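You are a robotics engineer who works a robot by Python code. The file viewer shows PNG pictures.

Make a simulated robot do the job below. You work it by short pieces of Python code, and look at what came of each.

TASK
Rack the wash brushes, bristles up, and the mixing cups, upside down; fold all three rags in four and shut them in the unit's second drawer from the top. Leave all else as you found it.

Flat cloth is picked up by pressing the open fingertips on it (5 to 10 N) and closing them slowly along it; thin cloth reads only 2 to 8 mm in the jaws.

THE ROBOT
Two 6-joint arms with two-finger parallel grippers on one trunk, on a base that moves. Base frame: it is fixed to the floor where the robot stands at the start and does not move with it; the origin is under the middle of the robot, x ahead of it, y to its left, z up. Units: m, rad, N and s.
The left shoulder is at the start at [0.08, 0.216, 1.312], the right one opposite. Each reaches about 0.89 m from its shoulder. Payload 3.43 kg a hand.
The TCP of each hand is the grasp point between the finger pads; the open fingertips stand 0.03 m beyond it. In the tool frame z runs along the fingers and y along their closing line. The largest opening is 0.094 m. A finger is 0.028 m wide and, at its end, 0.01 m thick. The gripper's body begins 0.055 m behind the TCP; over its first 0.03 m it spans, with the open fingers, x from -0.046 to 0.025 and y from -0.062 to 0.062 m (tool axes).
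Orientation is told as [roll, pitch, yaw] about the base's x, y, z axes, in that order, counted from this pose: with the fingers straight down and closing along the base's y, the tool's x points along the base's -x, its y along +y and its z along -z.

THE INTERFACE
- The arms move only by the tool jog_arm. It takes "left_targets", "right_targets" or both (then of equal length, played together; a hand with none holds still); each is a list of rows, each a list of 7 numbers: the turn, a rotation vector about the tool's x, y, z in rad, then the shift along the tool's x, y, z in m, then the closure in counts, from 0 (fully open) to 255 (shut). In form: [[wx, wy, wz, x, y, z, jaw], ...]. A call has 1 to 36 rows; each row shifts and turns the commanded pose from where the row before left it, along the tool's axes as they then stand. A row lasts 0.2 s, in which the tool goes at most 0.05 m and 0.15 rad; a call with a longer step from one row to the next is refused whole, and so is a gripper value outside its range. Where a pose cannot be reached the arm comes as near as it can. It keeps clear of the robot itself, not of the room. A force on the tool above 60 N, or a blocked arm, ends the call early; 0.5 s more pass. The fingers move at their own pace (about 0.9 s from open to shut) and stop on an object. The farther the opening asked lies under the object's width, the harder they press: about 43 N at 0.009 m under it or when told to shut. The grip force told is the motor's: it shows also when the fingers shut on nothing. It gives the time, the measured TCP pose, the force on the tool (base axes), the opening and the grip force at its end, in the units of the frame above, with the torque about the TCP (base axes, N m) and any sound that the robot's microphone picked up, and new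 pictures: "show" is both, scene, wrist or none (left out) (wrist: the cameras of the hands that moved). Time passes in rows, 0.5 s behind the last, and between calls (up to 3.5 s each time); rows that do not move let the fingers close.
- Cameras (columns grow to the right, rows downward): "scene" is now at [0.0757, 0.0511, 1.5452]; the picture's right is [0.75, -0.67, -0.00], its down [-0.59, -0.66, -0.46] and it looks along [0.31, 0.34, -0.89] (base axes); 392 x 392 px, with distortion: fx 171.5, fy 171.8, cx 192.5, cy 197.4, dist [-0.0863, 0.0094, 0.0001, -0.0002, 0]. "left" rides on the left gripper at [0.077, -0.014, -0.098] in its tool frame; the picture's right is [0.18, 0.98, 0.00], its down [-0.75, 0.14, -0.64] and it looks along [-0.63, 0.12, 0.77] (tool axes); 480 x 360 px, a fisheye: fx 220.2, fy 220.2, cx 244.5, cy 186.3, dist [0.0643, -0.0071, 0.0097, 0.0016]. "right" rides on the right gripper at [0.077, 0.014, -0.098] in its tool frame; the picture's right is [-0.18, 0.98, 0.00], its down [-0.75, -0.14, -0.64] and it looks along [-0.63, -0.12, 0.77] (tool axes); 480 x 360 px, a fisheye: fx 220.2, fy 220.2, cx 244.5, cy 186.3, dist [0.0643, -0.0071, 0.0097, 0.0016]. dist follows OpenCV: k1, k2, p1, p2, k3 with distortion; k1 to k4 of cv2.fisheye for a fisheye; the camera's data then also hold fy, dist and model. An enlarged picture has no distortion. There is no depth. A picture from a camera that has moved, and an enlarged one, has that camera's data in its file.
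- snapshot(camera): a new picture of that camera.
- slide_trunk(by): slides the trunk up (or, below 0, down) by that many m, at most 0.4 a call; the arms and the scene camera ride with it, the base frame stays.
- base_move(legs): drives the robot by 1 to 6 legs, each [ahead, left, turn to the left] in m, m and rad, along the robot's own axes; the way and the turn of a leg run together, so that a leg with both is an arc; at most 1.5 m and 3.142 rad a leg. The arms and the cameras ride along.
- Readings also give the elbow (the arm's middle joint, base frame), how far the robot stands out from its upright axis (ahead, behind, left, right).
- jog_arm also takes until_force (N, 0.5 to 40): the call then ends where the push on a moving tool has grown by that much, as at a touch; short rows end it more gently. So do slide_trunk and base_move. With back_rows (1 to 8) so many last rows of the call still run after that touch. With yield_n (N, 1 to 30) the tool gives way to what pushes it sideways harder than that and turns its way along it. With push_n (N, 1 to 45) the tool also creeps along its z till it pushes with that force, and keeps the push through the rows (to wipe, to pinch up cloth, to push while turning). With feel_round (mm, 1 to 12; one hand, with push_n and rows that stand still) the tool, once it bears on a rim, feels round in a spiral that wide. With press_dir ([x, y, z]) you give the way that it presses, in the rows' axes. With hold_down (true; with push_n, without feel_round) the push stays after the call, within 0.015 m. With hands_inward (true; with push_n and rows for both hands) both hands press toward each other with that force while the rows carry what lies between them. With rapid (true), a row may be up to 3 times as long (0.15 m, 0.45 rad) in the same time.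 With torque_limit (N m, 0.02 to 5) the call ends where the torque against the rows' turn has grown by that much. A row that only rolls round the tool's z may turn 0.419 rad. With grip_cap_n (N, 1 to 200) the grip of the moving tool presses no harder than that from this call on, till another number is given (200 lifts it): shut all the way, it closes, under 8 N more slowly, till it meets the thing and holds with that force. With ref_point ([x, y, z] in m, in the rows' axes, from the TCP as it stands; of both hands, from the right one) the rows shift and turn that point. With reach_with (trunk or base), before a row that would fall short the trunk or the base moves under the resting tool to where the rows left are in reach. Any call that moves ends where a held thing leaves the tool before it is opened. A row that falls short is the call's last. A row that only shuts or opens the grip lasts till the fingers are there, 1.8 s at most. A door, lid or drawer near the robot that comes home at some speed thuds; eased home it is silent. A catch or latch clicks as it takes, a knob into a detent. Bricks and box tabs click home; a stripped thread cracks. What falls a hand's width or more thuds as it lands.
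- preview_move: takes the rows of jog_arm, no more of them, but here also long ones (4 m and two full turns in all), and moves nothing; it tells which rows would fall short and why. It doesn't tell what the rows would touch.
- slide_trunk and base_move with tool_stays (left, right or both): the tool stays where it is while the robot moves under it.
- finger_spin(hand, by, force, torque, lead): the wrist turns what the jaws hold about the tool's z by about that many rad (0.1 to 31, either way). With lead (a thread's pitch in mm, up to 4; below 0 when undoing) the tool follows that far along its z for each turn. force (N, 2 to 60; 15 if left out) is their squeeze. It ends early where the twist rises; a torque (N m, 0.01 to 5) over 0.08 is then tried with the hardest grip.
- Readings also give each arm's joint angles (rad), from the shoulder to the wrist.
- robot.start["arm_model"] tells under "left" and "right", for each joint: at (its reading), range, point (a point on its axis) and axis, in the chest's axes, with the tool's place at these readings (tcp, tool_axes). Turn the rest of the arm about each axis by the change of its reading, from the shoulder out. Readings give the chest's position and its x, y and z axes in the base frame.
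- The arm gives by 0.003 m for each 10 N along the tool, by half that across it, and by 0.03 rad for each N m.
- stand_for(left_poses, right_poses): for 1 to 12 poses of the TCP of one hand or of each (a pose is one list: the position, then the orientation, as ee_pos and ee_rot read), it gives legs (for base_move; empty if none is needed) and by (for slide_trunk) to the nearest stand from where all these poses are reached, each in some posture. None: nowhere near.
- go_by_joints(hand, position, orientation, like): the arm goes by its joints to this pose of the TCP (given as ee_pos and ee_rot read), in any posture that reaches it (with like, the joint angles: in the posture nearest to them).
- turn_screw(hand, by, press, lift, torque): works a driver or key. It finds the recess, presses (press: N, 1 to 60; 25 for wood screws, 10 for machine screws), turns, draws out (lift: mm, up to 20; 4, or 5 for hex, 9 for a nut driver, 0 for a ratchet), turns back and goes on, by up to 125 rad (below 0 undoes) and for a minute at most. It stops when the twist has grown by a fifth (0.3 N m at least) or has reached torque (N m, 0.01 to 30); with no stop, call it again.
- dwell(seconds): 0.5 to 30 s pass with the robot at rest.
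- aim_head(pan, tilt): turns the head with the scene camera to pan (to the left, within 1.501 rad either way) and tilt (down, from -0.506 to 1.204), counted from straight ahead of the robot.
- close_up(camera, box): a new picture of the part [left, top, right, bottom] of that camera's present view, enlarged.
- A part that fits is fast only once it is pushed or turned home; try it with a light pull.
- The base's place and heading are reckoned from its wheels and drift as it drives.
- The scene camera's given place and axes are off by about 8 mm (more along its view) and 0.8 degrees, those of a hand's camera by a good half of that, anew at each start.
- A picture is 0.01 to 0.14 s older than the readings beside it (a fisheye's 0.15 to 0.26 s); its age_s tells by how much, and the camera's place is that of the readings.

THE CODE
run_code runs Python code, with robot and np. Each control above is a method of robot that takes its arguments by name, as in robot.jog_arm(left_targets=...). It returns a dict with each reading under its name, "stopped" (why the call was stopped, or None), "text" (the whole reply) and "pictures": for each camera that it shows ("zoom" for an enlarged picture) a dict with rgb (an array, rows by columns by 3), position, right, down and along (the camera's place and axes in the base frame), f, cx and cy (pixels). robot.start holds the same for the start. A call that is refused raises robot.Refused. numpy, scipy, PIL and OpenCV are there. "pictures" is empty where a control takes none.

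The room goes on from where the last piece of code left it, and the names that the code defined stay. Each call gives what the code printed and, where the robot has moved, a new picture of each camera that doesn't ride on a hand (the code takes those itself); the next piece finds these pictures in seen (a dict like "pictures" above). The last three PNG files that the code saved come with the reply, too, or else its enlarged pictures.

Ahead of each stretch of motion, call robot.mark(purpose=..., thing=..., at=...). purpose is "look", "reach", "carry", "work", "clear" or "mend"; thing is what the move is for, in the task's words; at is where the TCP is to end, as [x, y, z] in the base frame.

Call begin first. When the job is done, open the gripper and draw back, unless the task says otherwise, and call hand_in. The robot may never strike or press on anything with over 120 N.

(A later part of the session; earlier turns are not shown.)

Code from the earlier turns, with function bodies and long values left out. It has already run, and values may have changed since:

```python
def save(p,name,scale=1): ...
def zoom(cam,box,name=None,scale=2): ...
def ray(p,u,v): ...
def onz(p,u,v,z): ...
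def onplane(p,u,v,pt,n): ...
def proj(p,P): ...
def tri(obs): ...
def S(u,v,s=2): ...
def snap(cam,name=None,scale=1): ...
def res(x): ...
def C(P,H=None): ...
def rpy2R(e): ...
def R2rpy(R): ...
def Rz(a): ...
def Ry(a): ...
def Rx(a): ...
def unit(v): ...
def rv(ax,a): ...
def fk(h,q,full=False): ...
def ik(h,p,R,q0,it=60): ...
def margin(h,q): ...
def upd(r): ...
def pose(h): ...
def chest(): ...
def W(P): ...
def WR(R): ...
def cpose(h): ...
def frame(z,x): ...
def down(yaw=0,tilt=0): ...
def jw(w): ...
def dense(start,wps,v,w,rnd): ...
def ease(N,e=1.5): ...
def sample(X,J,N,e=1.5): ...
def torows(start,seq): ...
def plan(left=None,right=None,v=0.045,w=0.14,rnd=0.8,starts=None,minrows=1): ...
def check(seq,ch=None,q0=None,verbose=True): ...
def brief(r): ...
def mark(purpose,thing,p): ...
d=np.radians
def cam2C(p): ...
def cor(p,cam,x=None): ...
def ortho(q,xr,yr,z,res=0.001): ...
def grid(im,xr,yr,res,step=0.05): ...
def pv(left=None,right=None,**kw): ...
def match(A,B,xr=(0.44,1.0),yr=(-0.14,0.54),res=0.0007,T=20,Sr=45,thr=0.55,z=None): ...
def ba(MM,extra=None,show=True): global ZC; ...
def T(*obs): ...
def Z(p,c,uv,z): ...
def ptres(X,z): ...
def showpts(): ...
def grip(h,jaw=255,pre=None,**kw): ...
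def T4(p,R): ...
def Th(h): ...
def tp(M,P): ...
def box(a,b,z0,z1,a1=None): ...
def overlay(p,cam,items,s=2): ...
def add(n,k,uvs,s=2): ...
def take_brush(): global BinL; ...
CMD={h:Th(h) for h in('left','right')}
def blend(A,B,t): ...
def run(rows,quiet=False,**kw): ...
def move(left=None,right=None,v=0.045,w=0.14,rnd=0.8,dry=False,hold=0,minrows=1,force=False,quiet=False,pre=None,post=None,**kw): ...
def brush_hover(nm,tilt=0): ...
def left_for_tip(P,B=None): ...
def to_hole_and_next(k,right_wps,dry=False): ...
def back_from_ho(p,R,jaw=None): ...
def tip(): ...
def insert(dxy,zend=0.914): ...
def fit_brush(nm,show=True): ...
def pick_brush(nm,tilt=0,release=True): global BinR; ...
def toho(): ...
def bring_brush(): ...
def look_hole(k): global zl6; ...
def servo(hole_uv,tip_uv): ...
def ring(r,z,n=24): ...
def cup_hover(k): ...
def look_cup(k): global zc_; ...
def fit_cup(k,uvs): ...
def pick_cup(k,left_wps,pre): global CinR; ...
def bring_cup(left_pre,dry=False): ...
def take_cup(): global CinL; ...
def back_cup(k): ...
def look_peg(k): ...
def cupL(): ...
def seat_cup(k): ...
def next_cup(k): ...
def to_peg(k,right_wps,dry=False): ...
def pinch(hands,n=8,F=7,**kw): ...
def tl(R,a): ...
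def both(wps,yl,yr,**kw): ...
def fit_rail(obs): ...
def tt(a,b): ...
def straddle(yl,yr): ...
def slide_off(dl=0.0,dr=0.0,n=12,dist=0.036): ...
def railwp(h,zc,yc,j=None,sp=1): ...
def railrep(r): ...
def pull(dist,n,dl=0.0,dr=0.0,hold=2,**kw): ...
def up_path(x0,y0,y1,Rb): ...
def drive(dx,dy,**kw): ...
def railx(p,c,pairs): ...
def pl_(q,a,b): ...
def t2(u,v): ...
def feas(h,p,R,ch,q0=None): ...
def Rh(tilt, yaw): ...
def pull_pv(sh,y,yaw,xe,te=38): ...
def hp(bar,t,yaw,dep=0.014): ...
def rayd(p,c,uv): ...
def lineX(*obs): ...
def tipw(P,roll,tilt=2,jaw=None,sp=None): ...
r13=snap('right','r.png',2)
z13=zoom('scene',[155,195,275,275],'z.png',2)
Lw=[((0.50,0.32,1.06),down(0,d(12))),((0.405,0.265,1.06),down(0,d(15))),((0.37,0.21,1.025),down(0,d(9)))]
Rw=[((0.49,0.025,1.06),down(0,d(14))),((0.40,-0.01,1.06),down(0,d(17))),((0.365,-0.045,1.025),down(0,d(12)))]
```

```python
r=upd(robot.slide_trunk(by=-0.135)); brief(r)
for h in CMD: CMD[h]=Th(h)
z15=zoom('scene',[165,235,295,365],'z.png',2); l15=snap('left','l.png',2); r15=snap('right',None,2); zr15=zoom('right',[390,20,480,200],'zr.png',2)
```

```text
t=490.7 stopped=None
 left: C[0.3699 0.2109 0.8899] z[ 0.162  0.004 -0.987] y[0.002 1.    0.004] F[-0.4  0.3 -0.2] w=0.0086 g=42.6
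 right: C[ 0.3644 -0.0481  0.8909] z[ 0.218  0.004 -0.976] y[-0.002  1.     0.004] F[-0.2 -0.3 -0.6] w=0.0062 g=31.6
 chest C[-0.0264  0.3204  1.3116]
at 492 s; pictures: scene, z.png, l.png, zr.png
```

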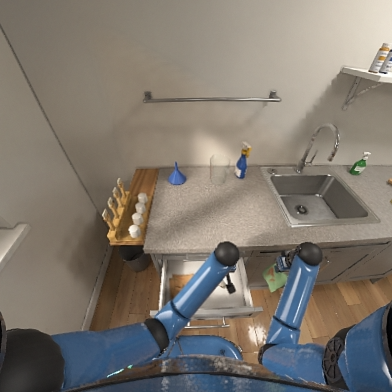

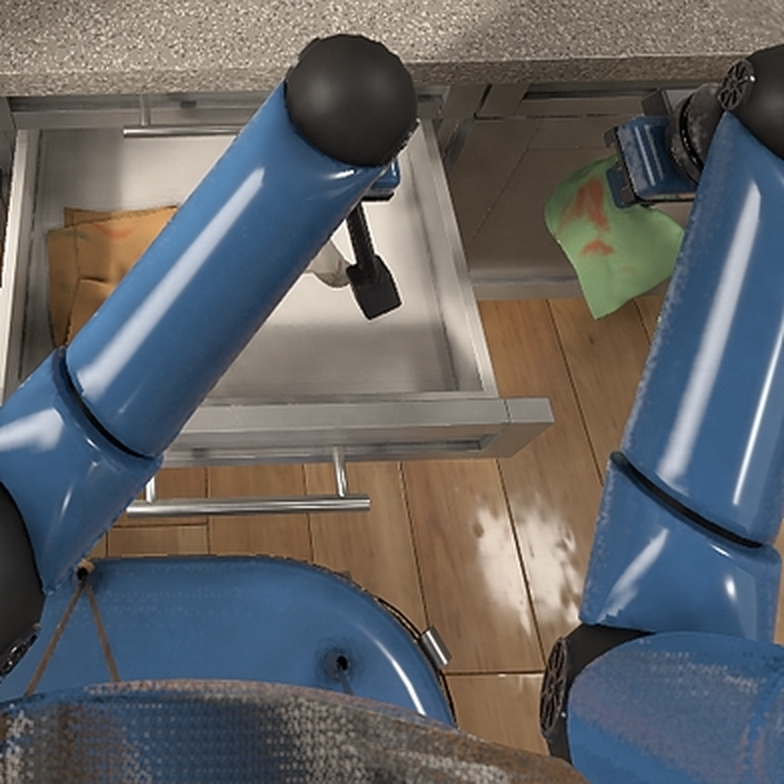

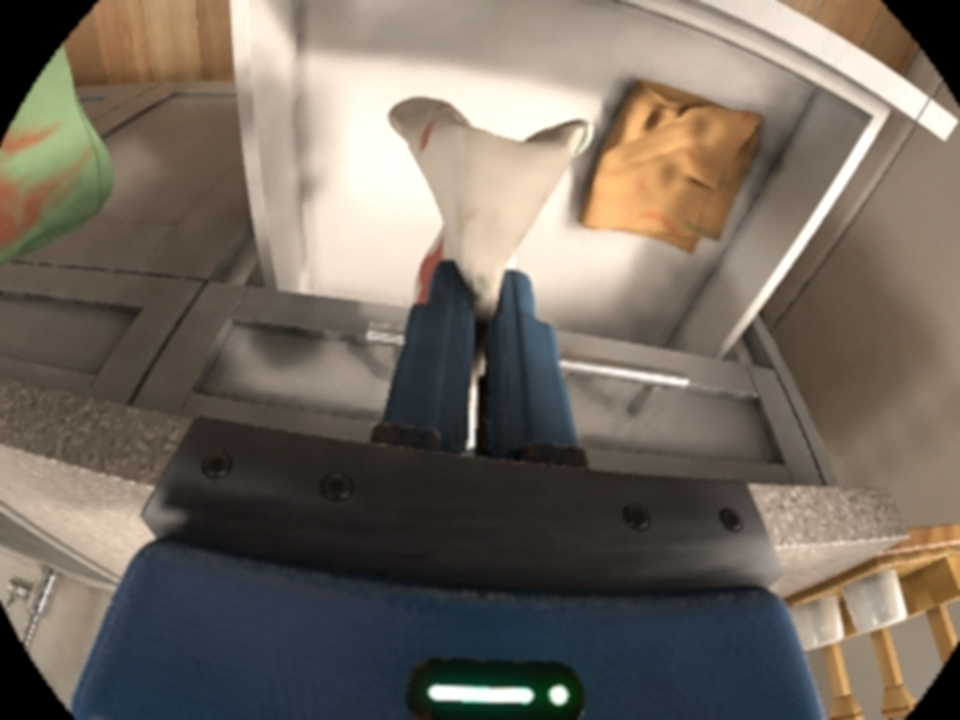

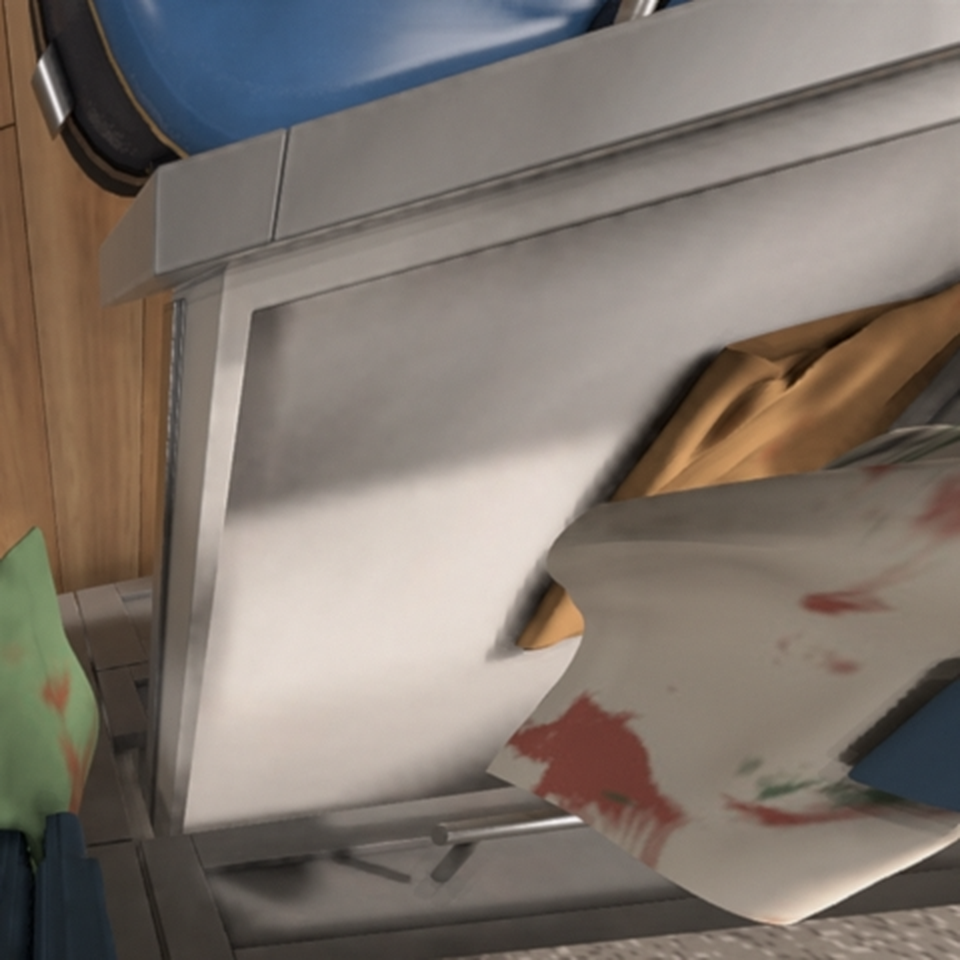

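```python
print('near right bottom',T((zr15,'right',(560,560)),(l15,'left',(398,117))))
def onY(p,c,uv,y):
    o,v=rayd(p,c,uv); return np.round(o+v*(y-o[1])/v[1],3)
for y in (0.19,0.2,0.21): print(y,onY(zr15,'right',(487,770),y),onY(zr15,'right',(790,922),y))
Lw=[tipw((0.385,0.125,0.775),0,4),tipw((0.388,0.115,0.728),-3,2),tipw((0.39,0.19,0.705),-18,2),tipw((0.39,0.25,0.665),-32,2)]
Lw2=[tipw((0.39,0.296,0.628),-40,2)]
_=move(left=Lw+Lw2,v=0.025,dry=True)
```

```text
near right bottom (array([0.3491, 0.1633, 0.7631]), array([1.9, 1.9]))
0.19 [0.445 0.19  0.769] [0.42  0.19  0.891]
0.2 [0.453 0.2   0.76 ] [0.426 0.2   0.888]
0.21 [0.461 0.21  0.751] [0.433 0.21  0.884]
left rows 18 err 0.0000 margin(j,row) (0.065, 6, 0) maxdq 0.14 elbow z 0.95 q [-0.25  0.04  0.    1.19  0.75 -1.1  -0.04]
every row is in reach
at 492 s; pictures: scene
```

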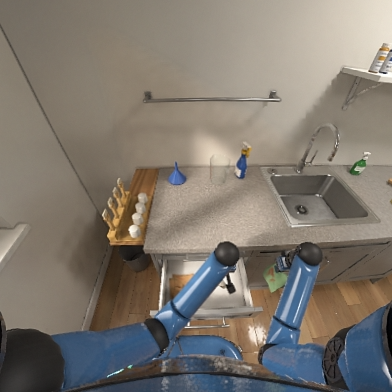

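```python
Lw=[tipw((0.385,0.145,0.775),-16,4),tipw((0.388,0.132,0.72),-28,2),tipw((0.39,0.195,0.697),-33,2),tipw((0.39,0.25,0.668),-36,2)]
mark('carry','white rag, into the second drawer',tipw((0.39,0.296,0.63),-37,2)[0])
r=move(left=Lw,v=0.026)
l16=snap('left','l.png',2); z16=zoom('scene',[165,245,265,345],'z.png',2); zr16=zoom('right',[320,0,480,160],'zr.png',2)
```

```text
left rows 13 err 0.0000 margin(j,row) (0.085, 6, 0) maxdq 0.13 elbow z 0.95 q [-0.41  0.04  0.    1.36  0.61 -1.14  0.25]
t=495.0 stopped=None
 left: C[0.3873 0.2684 0.69  ] z[ 0.033 -0.586 -0.81 ] y[-0.001  0.81  -0.587] F[0.4 0.3 0.1] w=0.0082 g=43.0
 right: C[ 0.3643 -0.0465  0.8903] z[ 0.218  0.004 -0.976] y[-0.002  1.     0.004] F[-0.4  0.7 -0.8] w=0.0062 g=32.0
 chest C[-0.0262  0.3204  1.3116]
 left joints allow a turn about the tool's z of: [3.142, -2.618]
at 495 s; pictures: scene, l.png, z.png, zr.png
```

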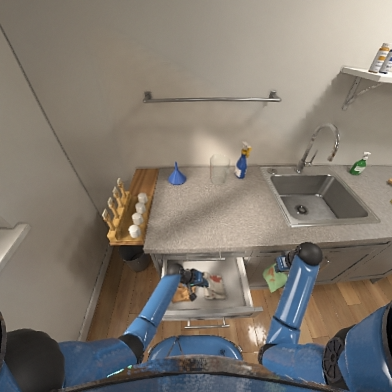

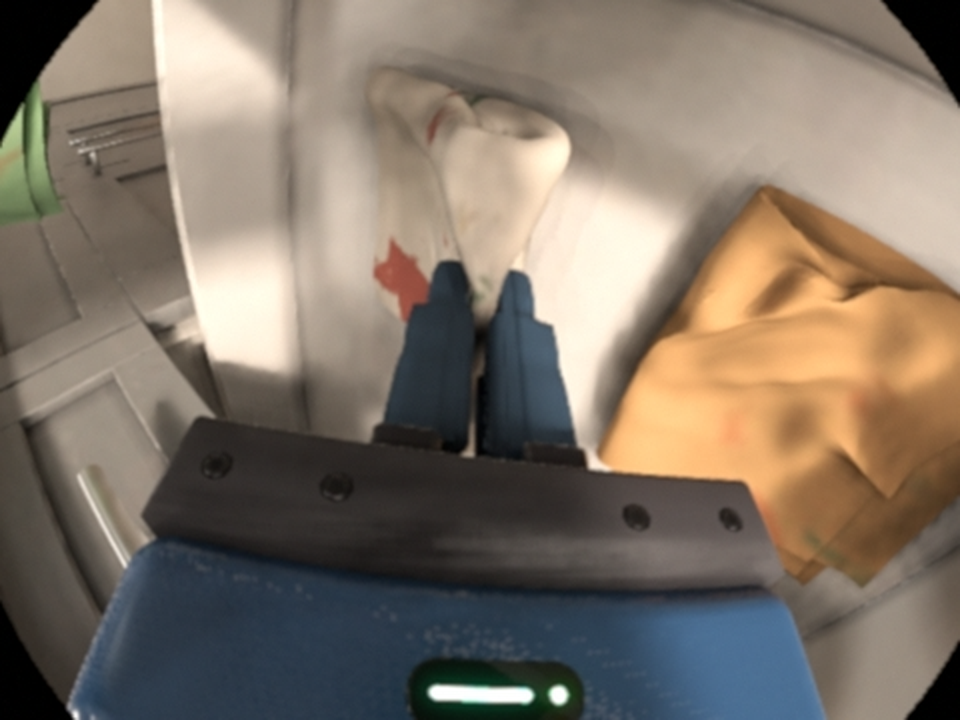

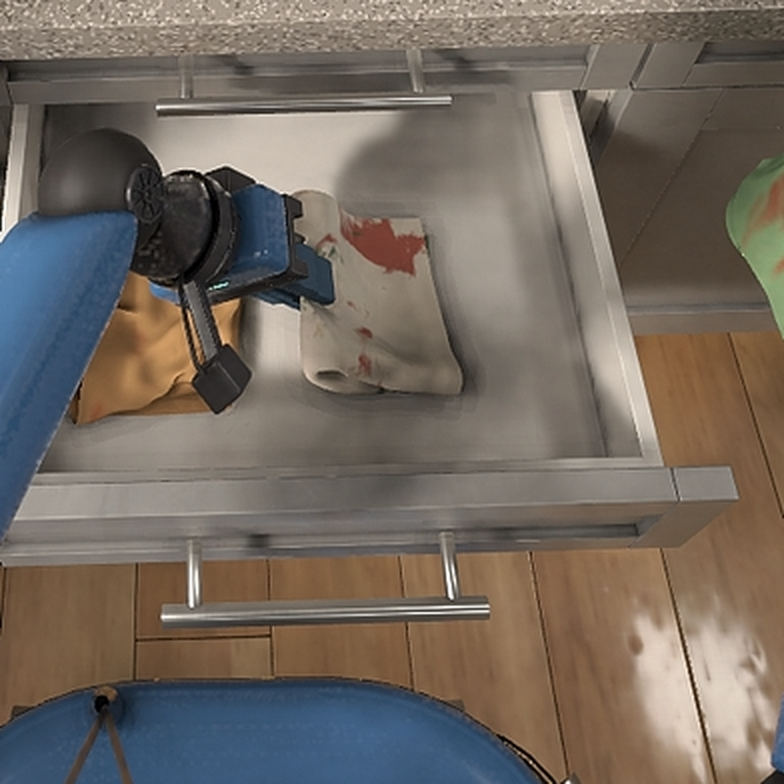

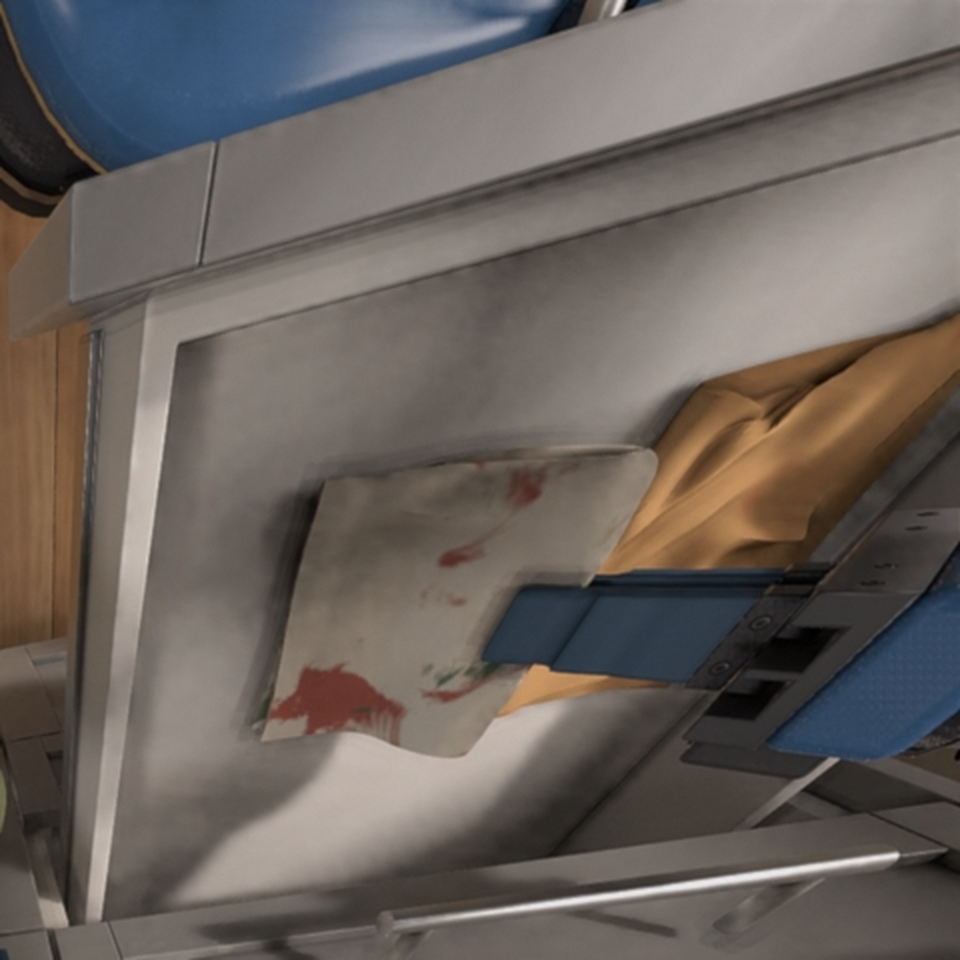

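```python
r=move(left=[tipw((0.39,0.275,0.648),-38,2),tipw((0.39,0.289,0.632),-39,2)],v=0.02)
pl,Rl=cpose('left')
assert np.linalg.norm(r['left_contact_force'])<8
mark('clear','white rag',(0.375,0.33,0.735))
r=move(left=[(pl-0.04*Rl[:,2]+[0,0.003,0],Rl,None,0.5),((0.378,0.335,0.735),Rx(d(-22))@down(0,d(0)),jw(0.03))],v=0.035,pre={'left':jw(0.024)})
l17=snap('left','l.png',2); z17=zoom('scene',[165,245,265,345],'z.png',2); zr17=zoom('right',[340,20,470,150],'zr.png',2)
```

```text
left rows 4 err 0.0000 margin(j,row) (0.87, 6, 0) maxdq 0.08 elbow z 0.95 q [-0.27  0.03  0.    1.21  0.73 -1.1   0.01]
t=496.2 stopped=None
 left: C[0.3884 0.3076 0.6531] z[ 0.032 -0.631 -0.775] y[ 0.003  0.776 -0.631] F[ 1.1 -0.3  0.2] w=0.0082 g=43.2
 right: C[ 0.3642 -0.0464  0.8903] z[ 0.218  0.004 -0.976] y[-0.002  1.     0.004] F[ 0.3 -0.3 -0.5] w=0.0062 g=31.8
 chest C[-0.0263  0.3204  1.3116]
 left joints allow a turn about the tool's z of: [2.967, -2.967]
left rows 6 err 0.0001 margin(j,row) (0.53, 6, 5) maxdq 0.13 elbow z 0.95 q [-0.35 -0.04  0.    1.65  0.36 -1.48  0.36]
t=498.4 stopped=None
 left: C[0.3786 0.3351 0.7357] z[ 0.005 -0.371 -0.929] y[-0.002  0.929 -0.371] F[ 0.7 -0.5  0.5] w=0.0291 g=0.1
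 right: C[ 0.3643 -0.0464  0.8903] z[ 0.216  0.004 -0.976] y[-0.002  1.     0.004] F[ 0.6 -0.3 -0.1] w=0.0062 g=31.9
 chest C[-0.0261  0.3206  1.3115]
 left joints allow a turn about the tool's z of: [3.316, -2.618]
at 498 s; pictures: scene, l.png, z.png, zr.png
```

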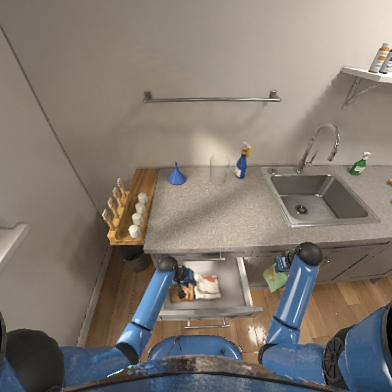

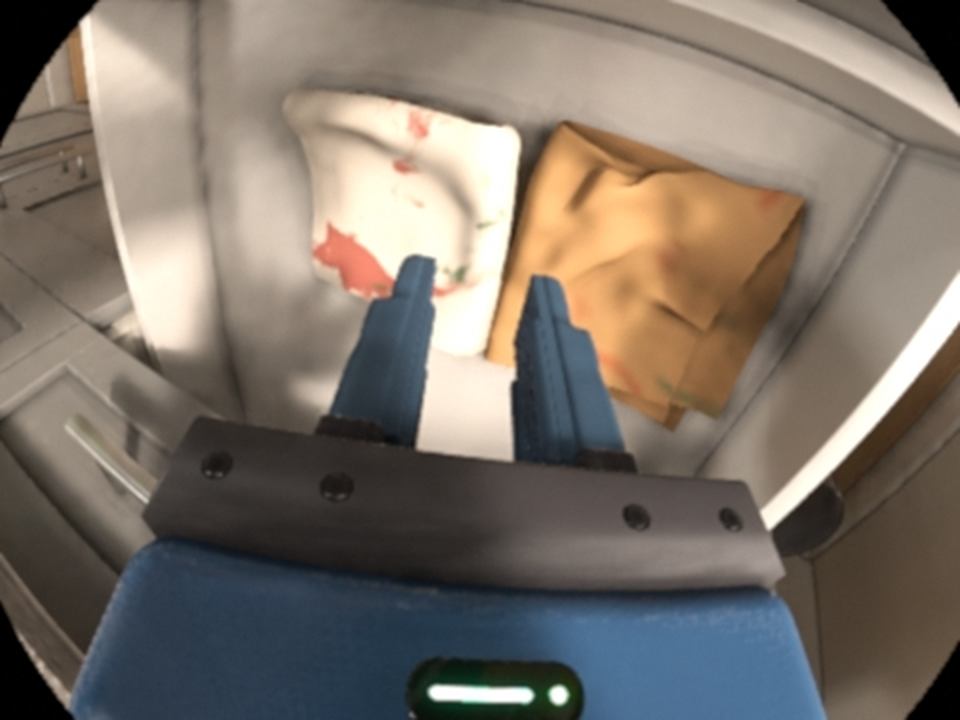

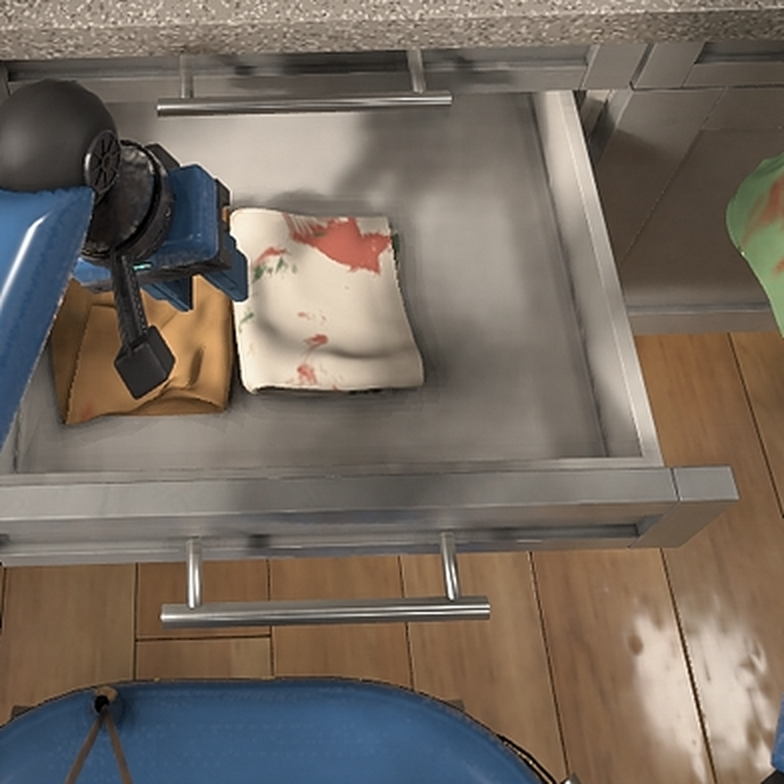

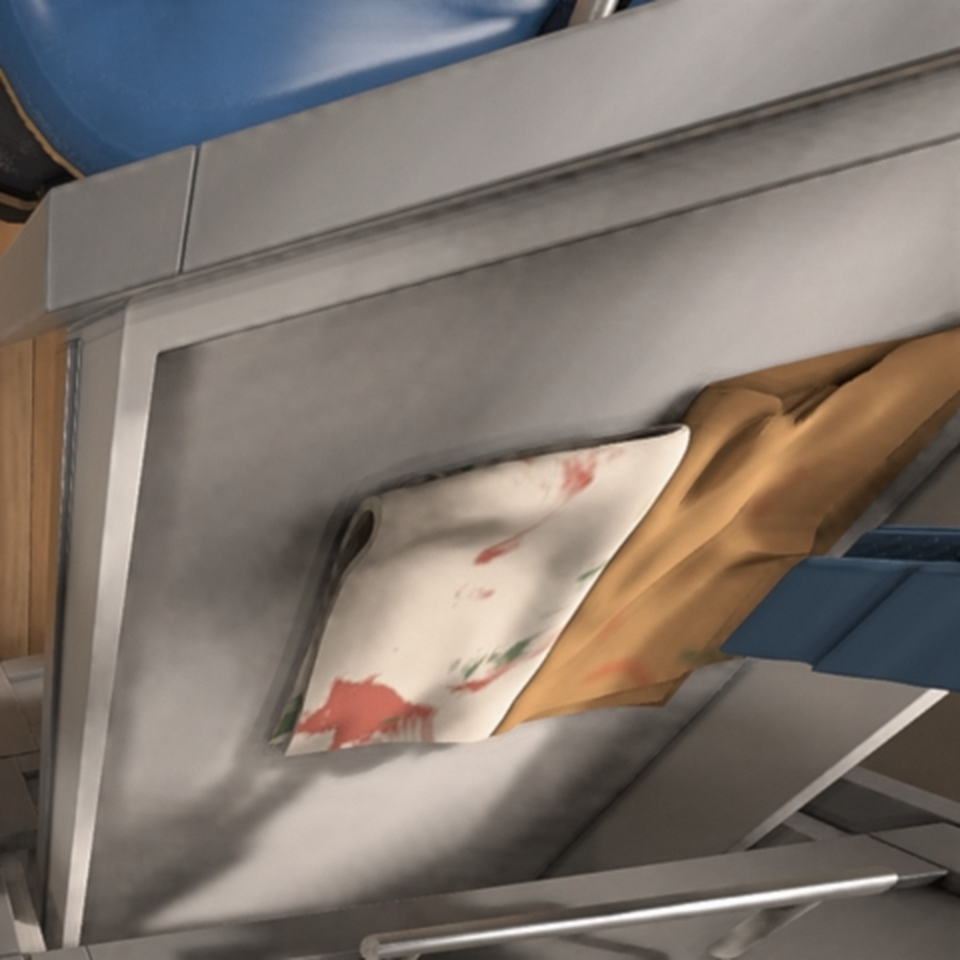

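```python
print('red spot near',T((zr17,'right',(579,474)),(z17,'scene',(308,374)),(l17,'left',(418,123))))
print('red spot 2',T((zr17,'right',(495,551)),(z17,'scene',(316,340)),(l17,'left',(403,166))))
print('near-left',T((zr17,'right',(684,430)),(z17,'scene',(247,389)),(l17,'left',(514,128))))
print('near-right',T((zr17,'right',(372,500)),(z17,'scene',(421,383)),(l17,'left',(289,96))))
print('far-right',T((zr17,'right',(287,754)),(z17,'scene',(387,218))))
print('green spot',T((zr17,'right',(588,576)),(z17,'scene',(245,320)),(l17,'left',(487,225))))
# green rag as it hangs
zg=zoom('scene',[245,245,305,305],'z.png',2); rg=snap('right','r.png',2); zlg=zoom('left',[0,0,130,130],'zl.png',2)
```

```text
red spot near (array([0.337 , 0.26  , 0.6494]), array([0.8, 0.9, 1.5]))
red spot 2 (array([0.3609, 0.2506, 0.6397]), array([0.9, 1.9, 1.7]))
near-left (array([0.3314, 0.3018, 0.6411]), array([1.7, 1.2, 2.3]))
near-right (array([0.3323, 0.1794, 0.6436]), array([1.8, 2.9, 2.6]))
far-right (array([0.4452, 0.1904, 0.636 ]), array([0.3, 0.3]))
green spot (array([0.3764, 0.3004, 0.6432]), array([2.3, 2.3, 1.9]))
at 498 s; pictures: z.png, r.png, zl.png
```

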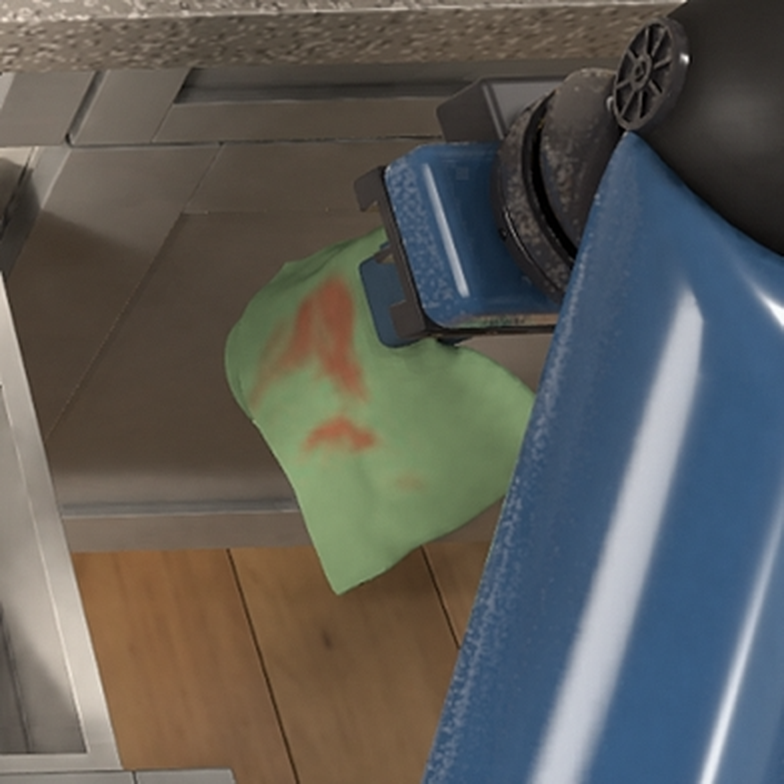

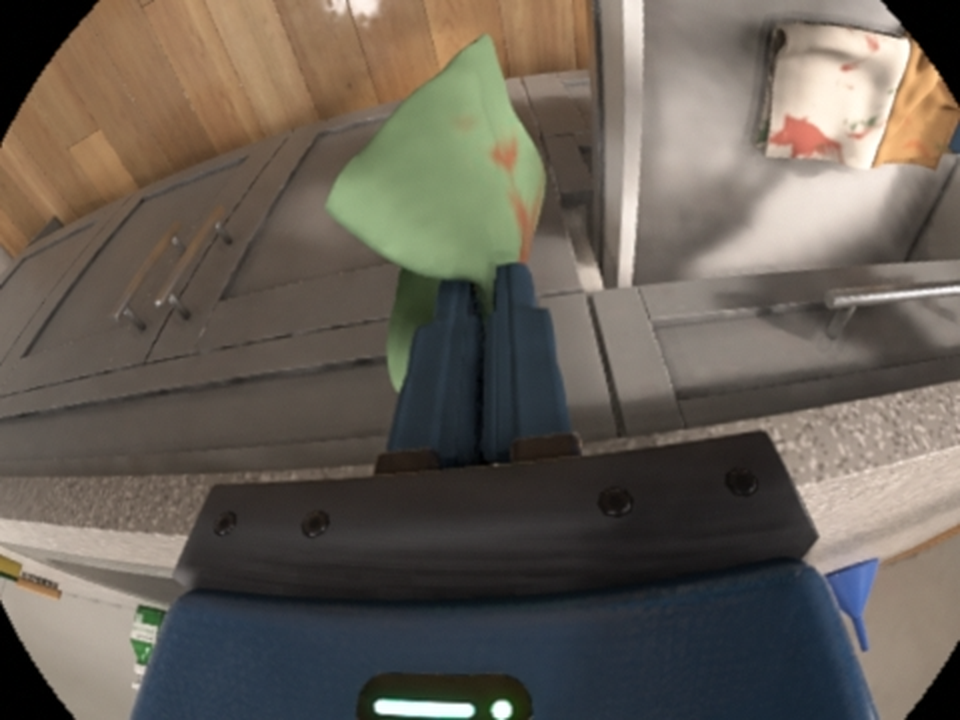

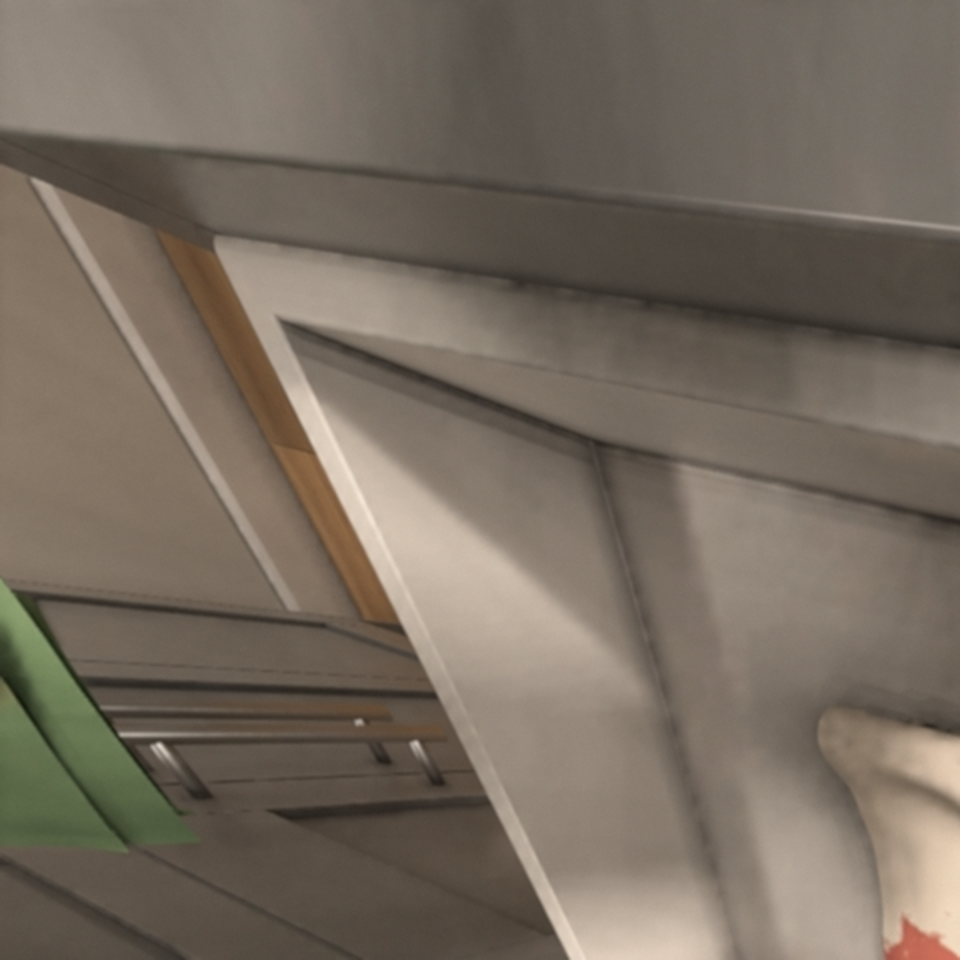

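```python
for h in CMD: CMD[h]=Th(h)
Gw=[tipw((0.383,-0.018,0.765),-5,5),tipw((0.39,0.055,0.728),-18,2),tipw((0.39,0.122,0.685),-31,2)]
Lw=[((0.355,0.42,0.80),Rx(d(-8))@down(0,d(4))),((0.325,0.50,0.83),down(0,d(8)),jw(0.027))]
mark('carry','green rag, into the second drawer',tipw((0.39,0.172,0.64),-36,2)[0])
r=move(left=Lw,right=Gw,v=0.025)
r18=snap('right','r.png',2); z18=zoom('scene',[175,245,275,345],'z.png',2); zl18=zoom('left',[0,0,170,170],'zl.png',2)
```

```text
left rows 13 err 0.0000 margin(j,row) (0.209, 6, 12) maxdq 0.06 elbow z 0.95 q [-0.13 -0.29  0.    2.23 -0.02 -1.8   0.14]
right rows 13 err 0.0000 margin(j,row) (0.075, 6, 0) maxdq 0.10 elbow z 0.95 q [-0.42  0.03  0.    1.46 -0.51 -1.66  0.39]
t=501.6 stopped=None
 left: C[0.3259 0.502  0.8277] z[ 0.134 -0.008 -0.991] y[ 0.005  1.    -0.007] F[-0.3 -0.8 -0.1] w=0.0273 g=0.2
 right: C[0.3886 0.137  0.7098] z[ 0.034 -0.518 -0.855] y[-0.     0.855 -0.518] F[-0.1 -0.2  1.1] w=0.0062 g=31.6
 chest C[-0.0263  0.3204  1.3116]
 left joints allow a turn about the tool's z of: [3.142, -2.793]
 right joints allow a turn about the tool's z of: [2.618, -3.316]
at 502 s; pictures: scene, r.png, z.png, zl.png
```

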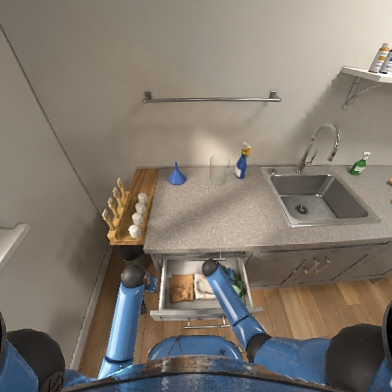

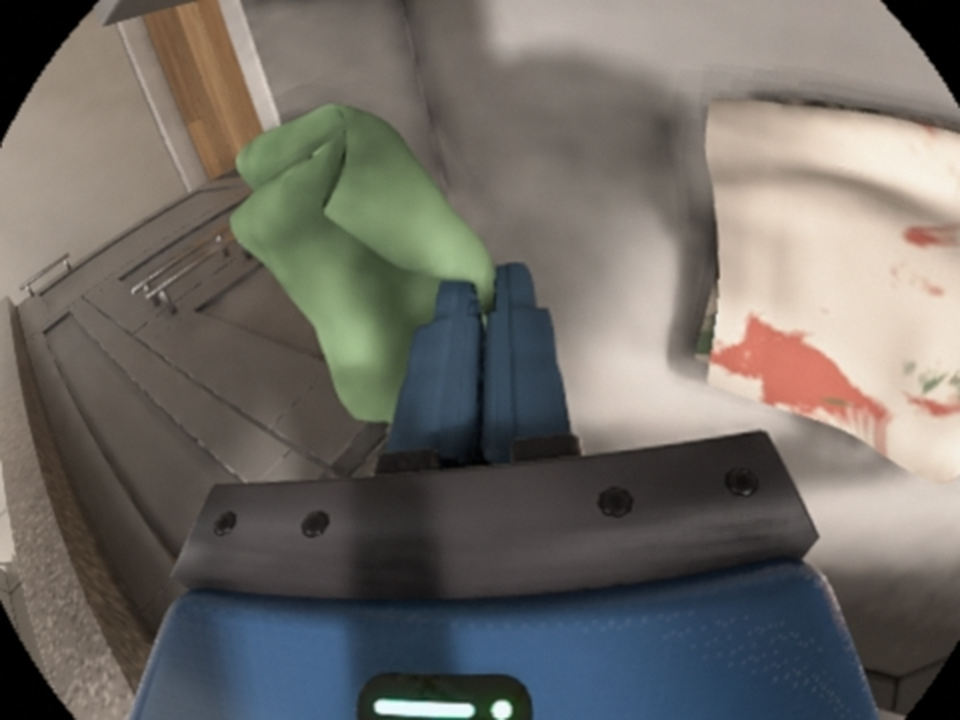

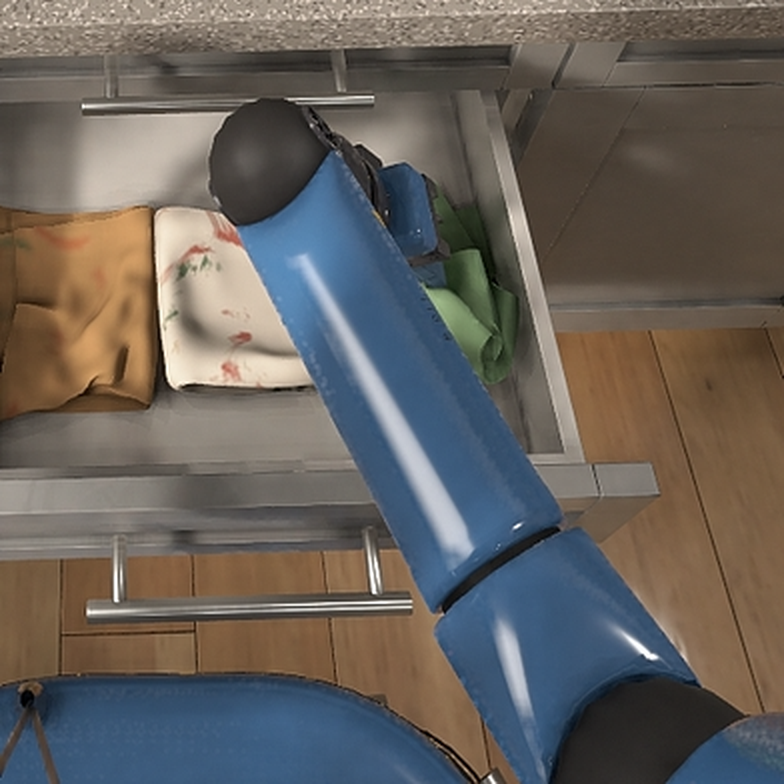

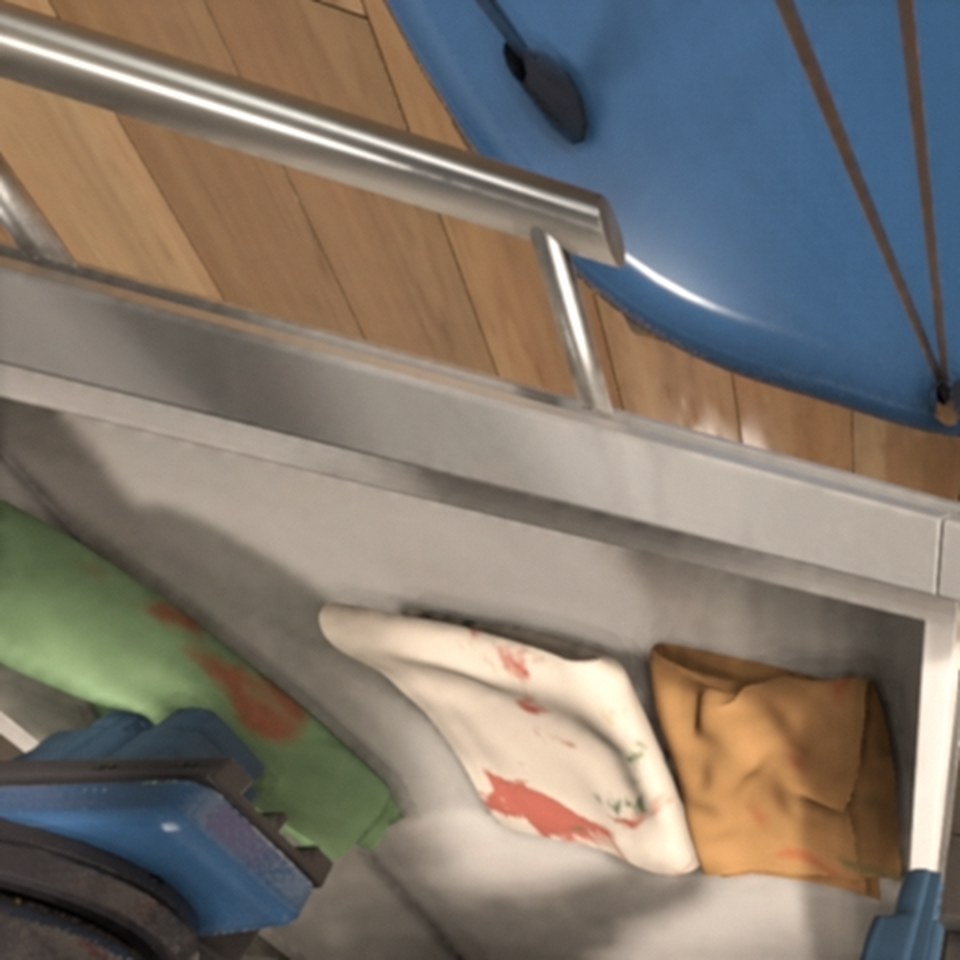

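```python
za=zoom('right',[100,30,290,220],'a.png',2); zb=zoom('scene',[215,262,255,302],'b.png',2); zc=zoom('left',[0,30,90,120],'c.png',2)
```

```text
at 503 s; pictures: a.png, b.png, c.png
```

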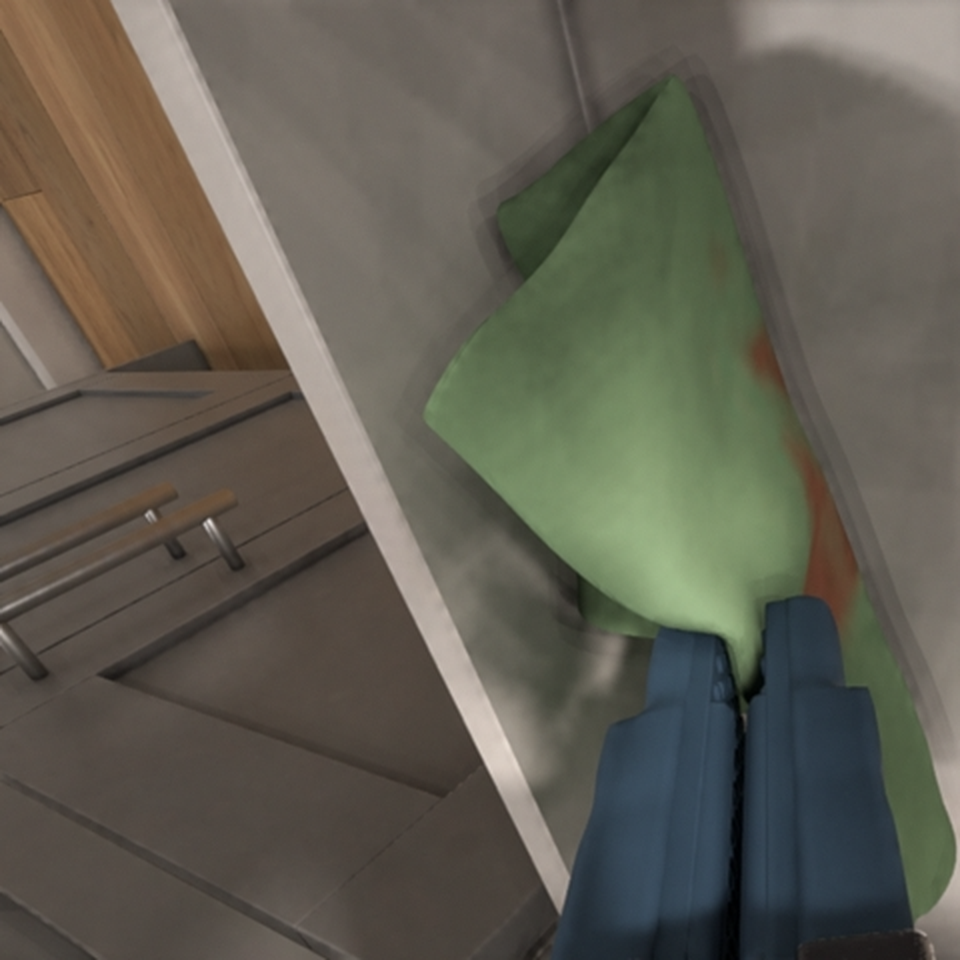

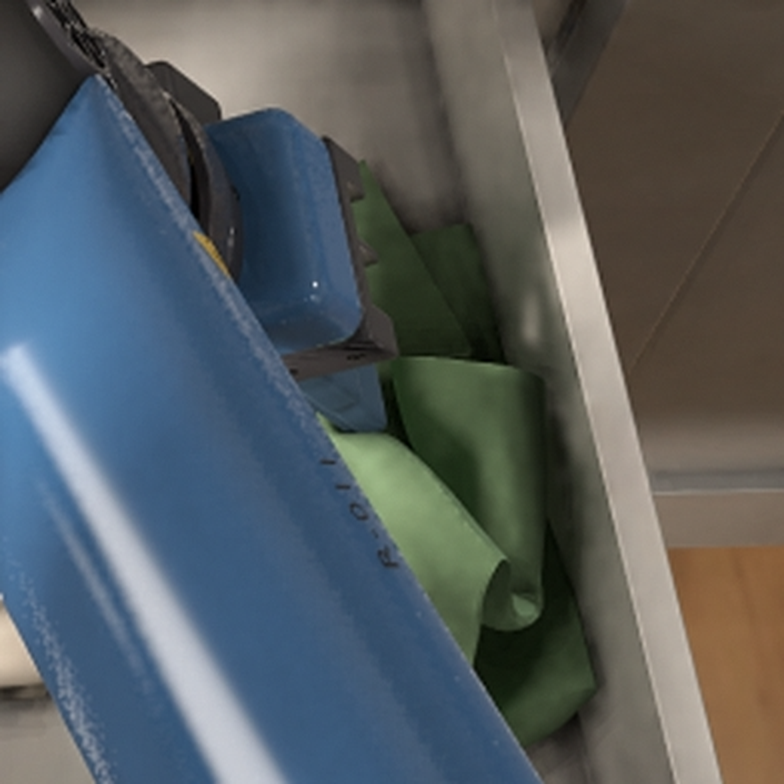

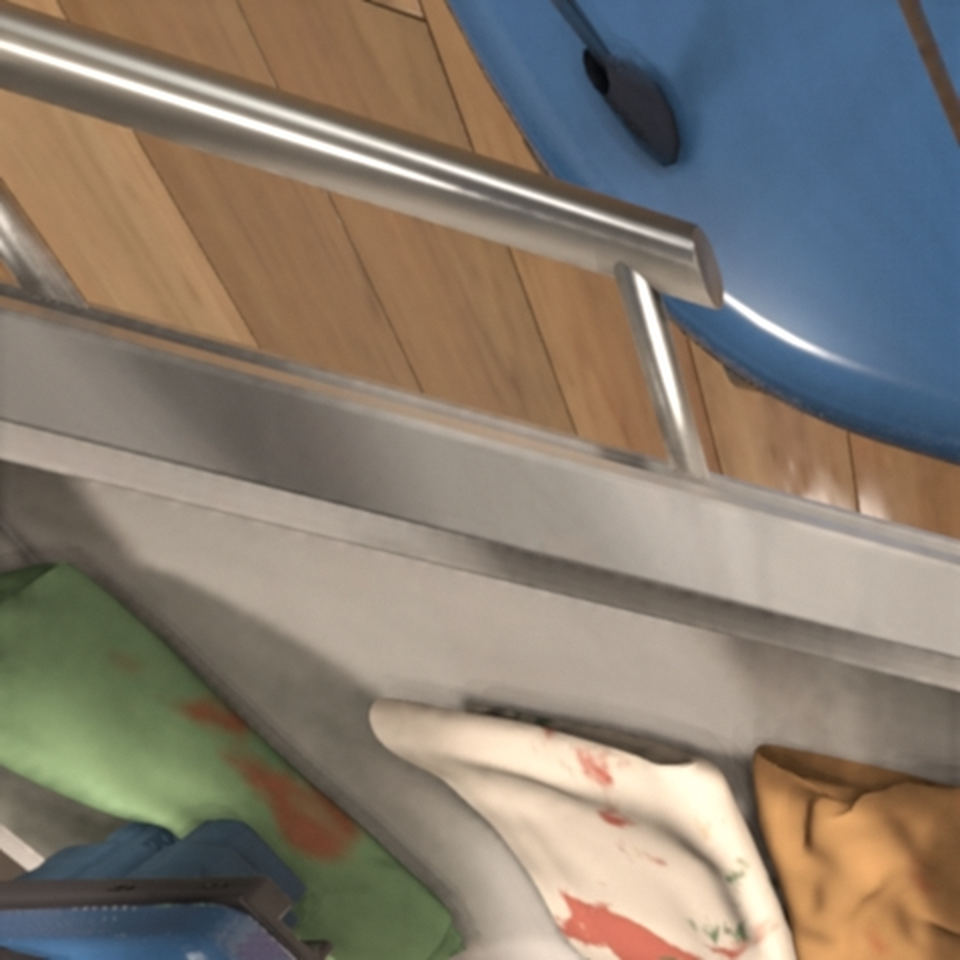

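```python
r19=snap('right','r.png',2)
print('N',T((za,'right',(428,415)),(zb,'scene',(503,560))))
print('A',T((za,'right',(500,208)),(zb,'scene',(597,685))))
print('B?',T((za,'right',(583,625)),(zb,'scene',(542,375))))
print('K',T((za,'right',(672,77)),(zc,'left',(62,563))))
for uv in [(468,225),(362,160),(395,358),(470,355),(520,625)]:
    print(uv,[np.round(Z(zb,'scene',uv,z_),3) for z_ in (0.615,0.65,0.68)])
print(cpose('right')[0]+0.03*cpose('right')[1][:,2])
zd=zoom('right',[180,130,330,280],'a.png',2); ze=zoom('left',[20,70,110,160],'c.png',2)
```

```text
N (array([0.3391, 0.0886, 0.7006]), array([0., 0.]))
A (array([0.3233, 0.0555, 0.644 ]), array([0.6, 0.6]))
B? (array([0.3994, 0.056 , 0.659 ]), array([2.3, 2.3]))
K (array([0.3107, 0.0929, 0.6344]), array([0.3, 0.3]))
(468, 225) [array([0.455, 0.054, 0.615]), array([0.442, 0.064, 0.65 ]), array([0.431, 0.072, 0.68 ])]
(362, 160) [array([0.476, 0.082, 0.615]), array([0.462, 0.091, 0.65 ]), array([0.45 , 0.099, 0.68 ])]
(395, 358) [array([0.418, 0.084, 0.615]), array([0.406, 0.093, 0.65 ]), array([0.396, 0.101, 0.68 ])]
(470, 355) [array([0.418, 0.062, 0.615]), array([0.406, 0.072, 0.65 ]), array([0.396, 0.08 , 0.68 ])]
(520, 625) [array([0.346, 0.065, 0.615]), array([0.337, 0.074, 0.65 ]), array([0.329, 0.082, 0.68 ])]
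[0.3897 0.1214 0.6842]
at 503 s; pictures: r.png, a.png, c.png
```

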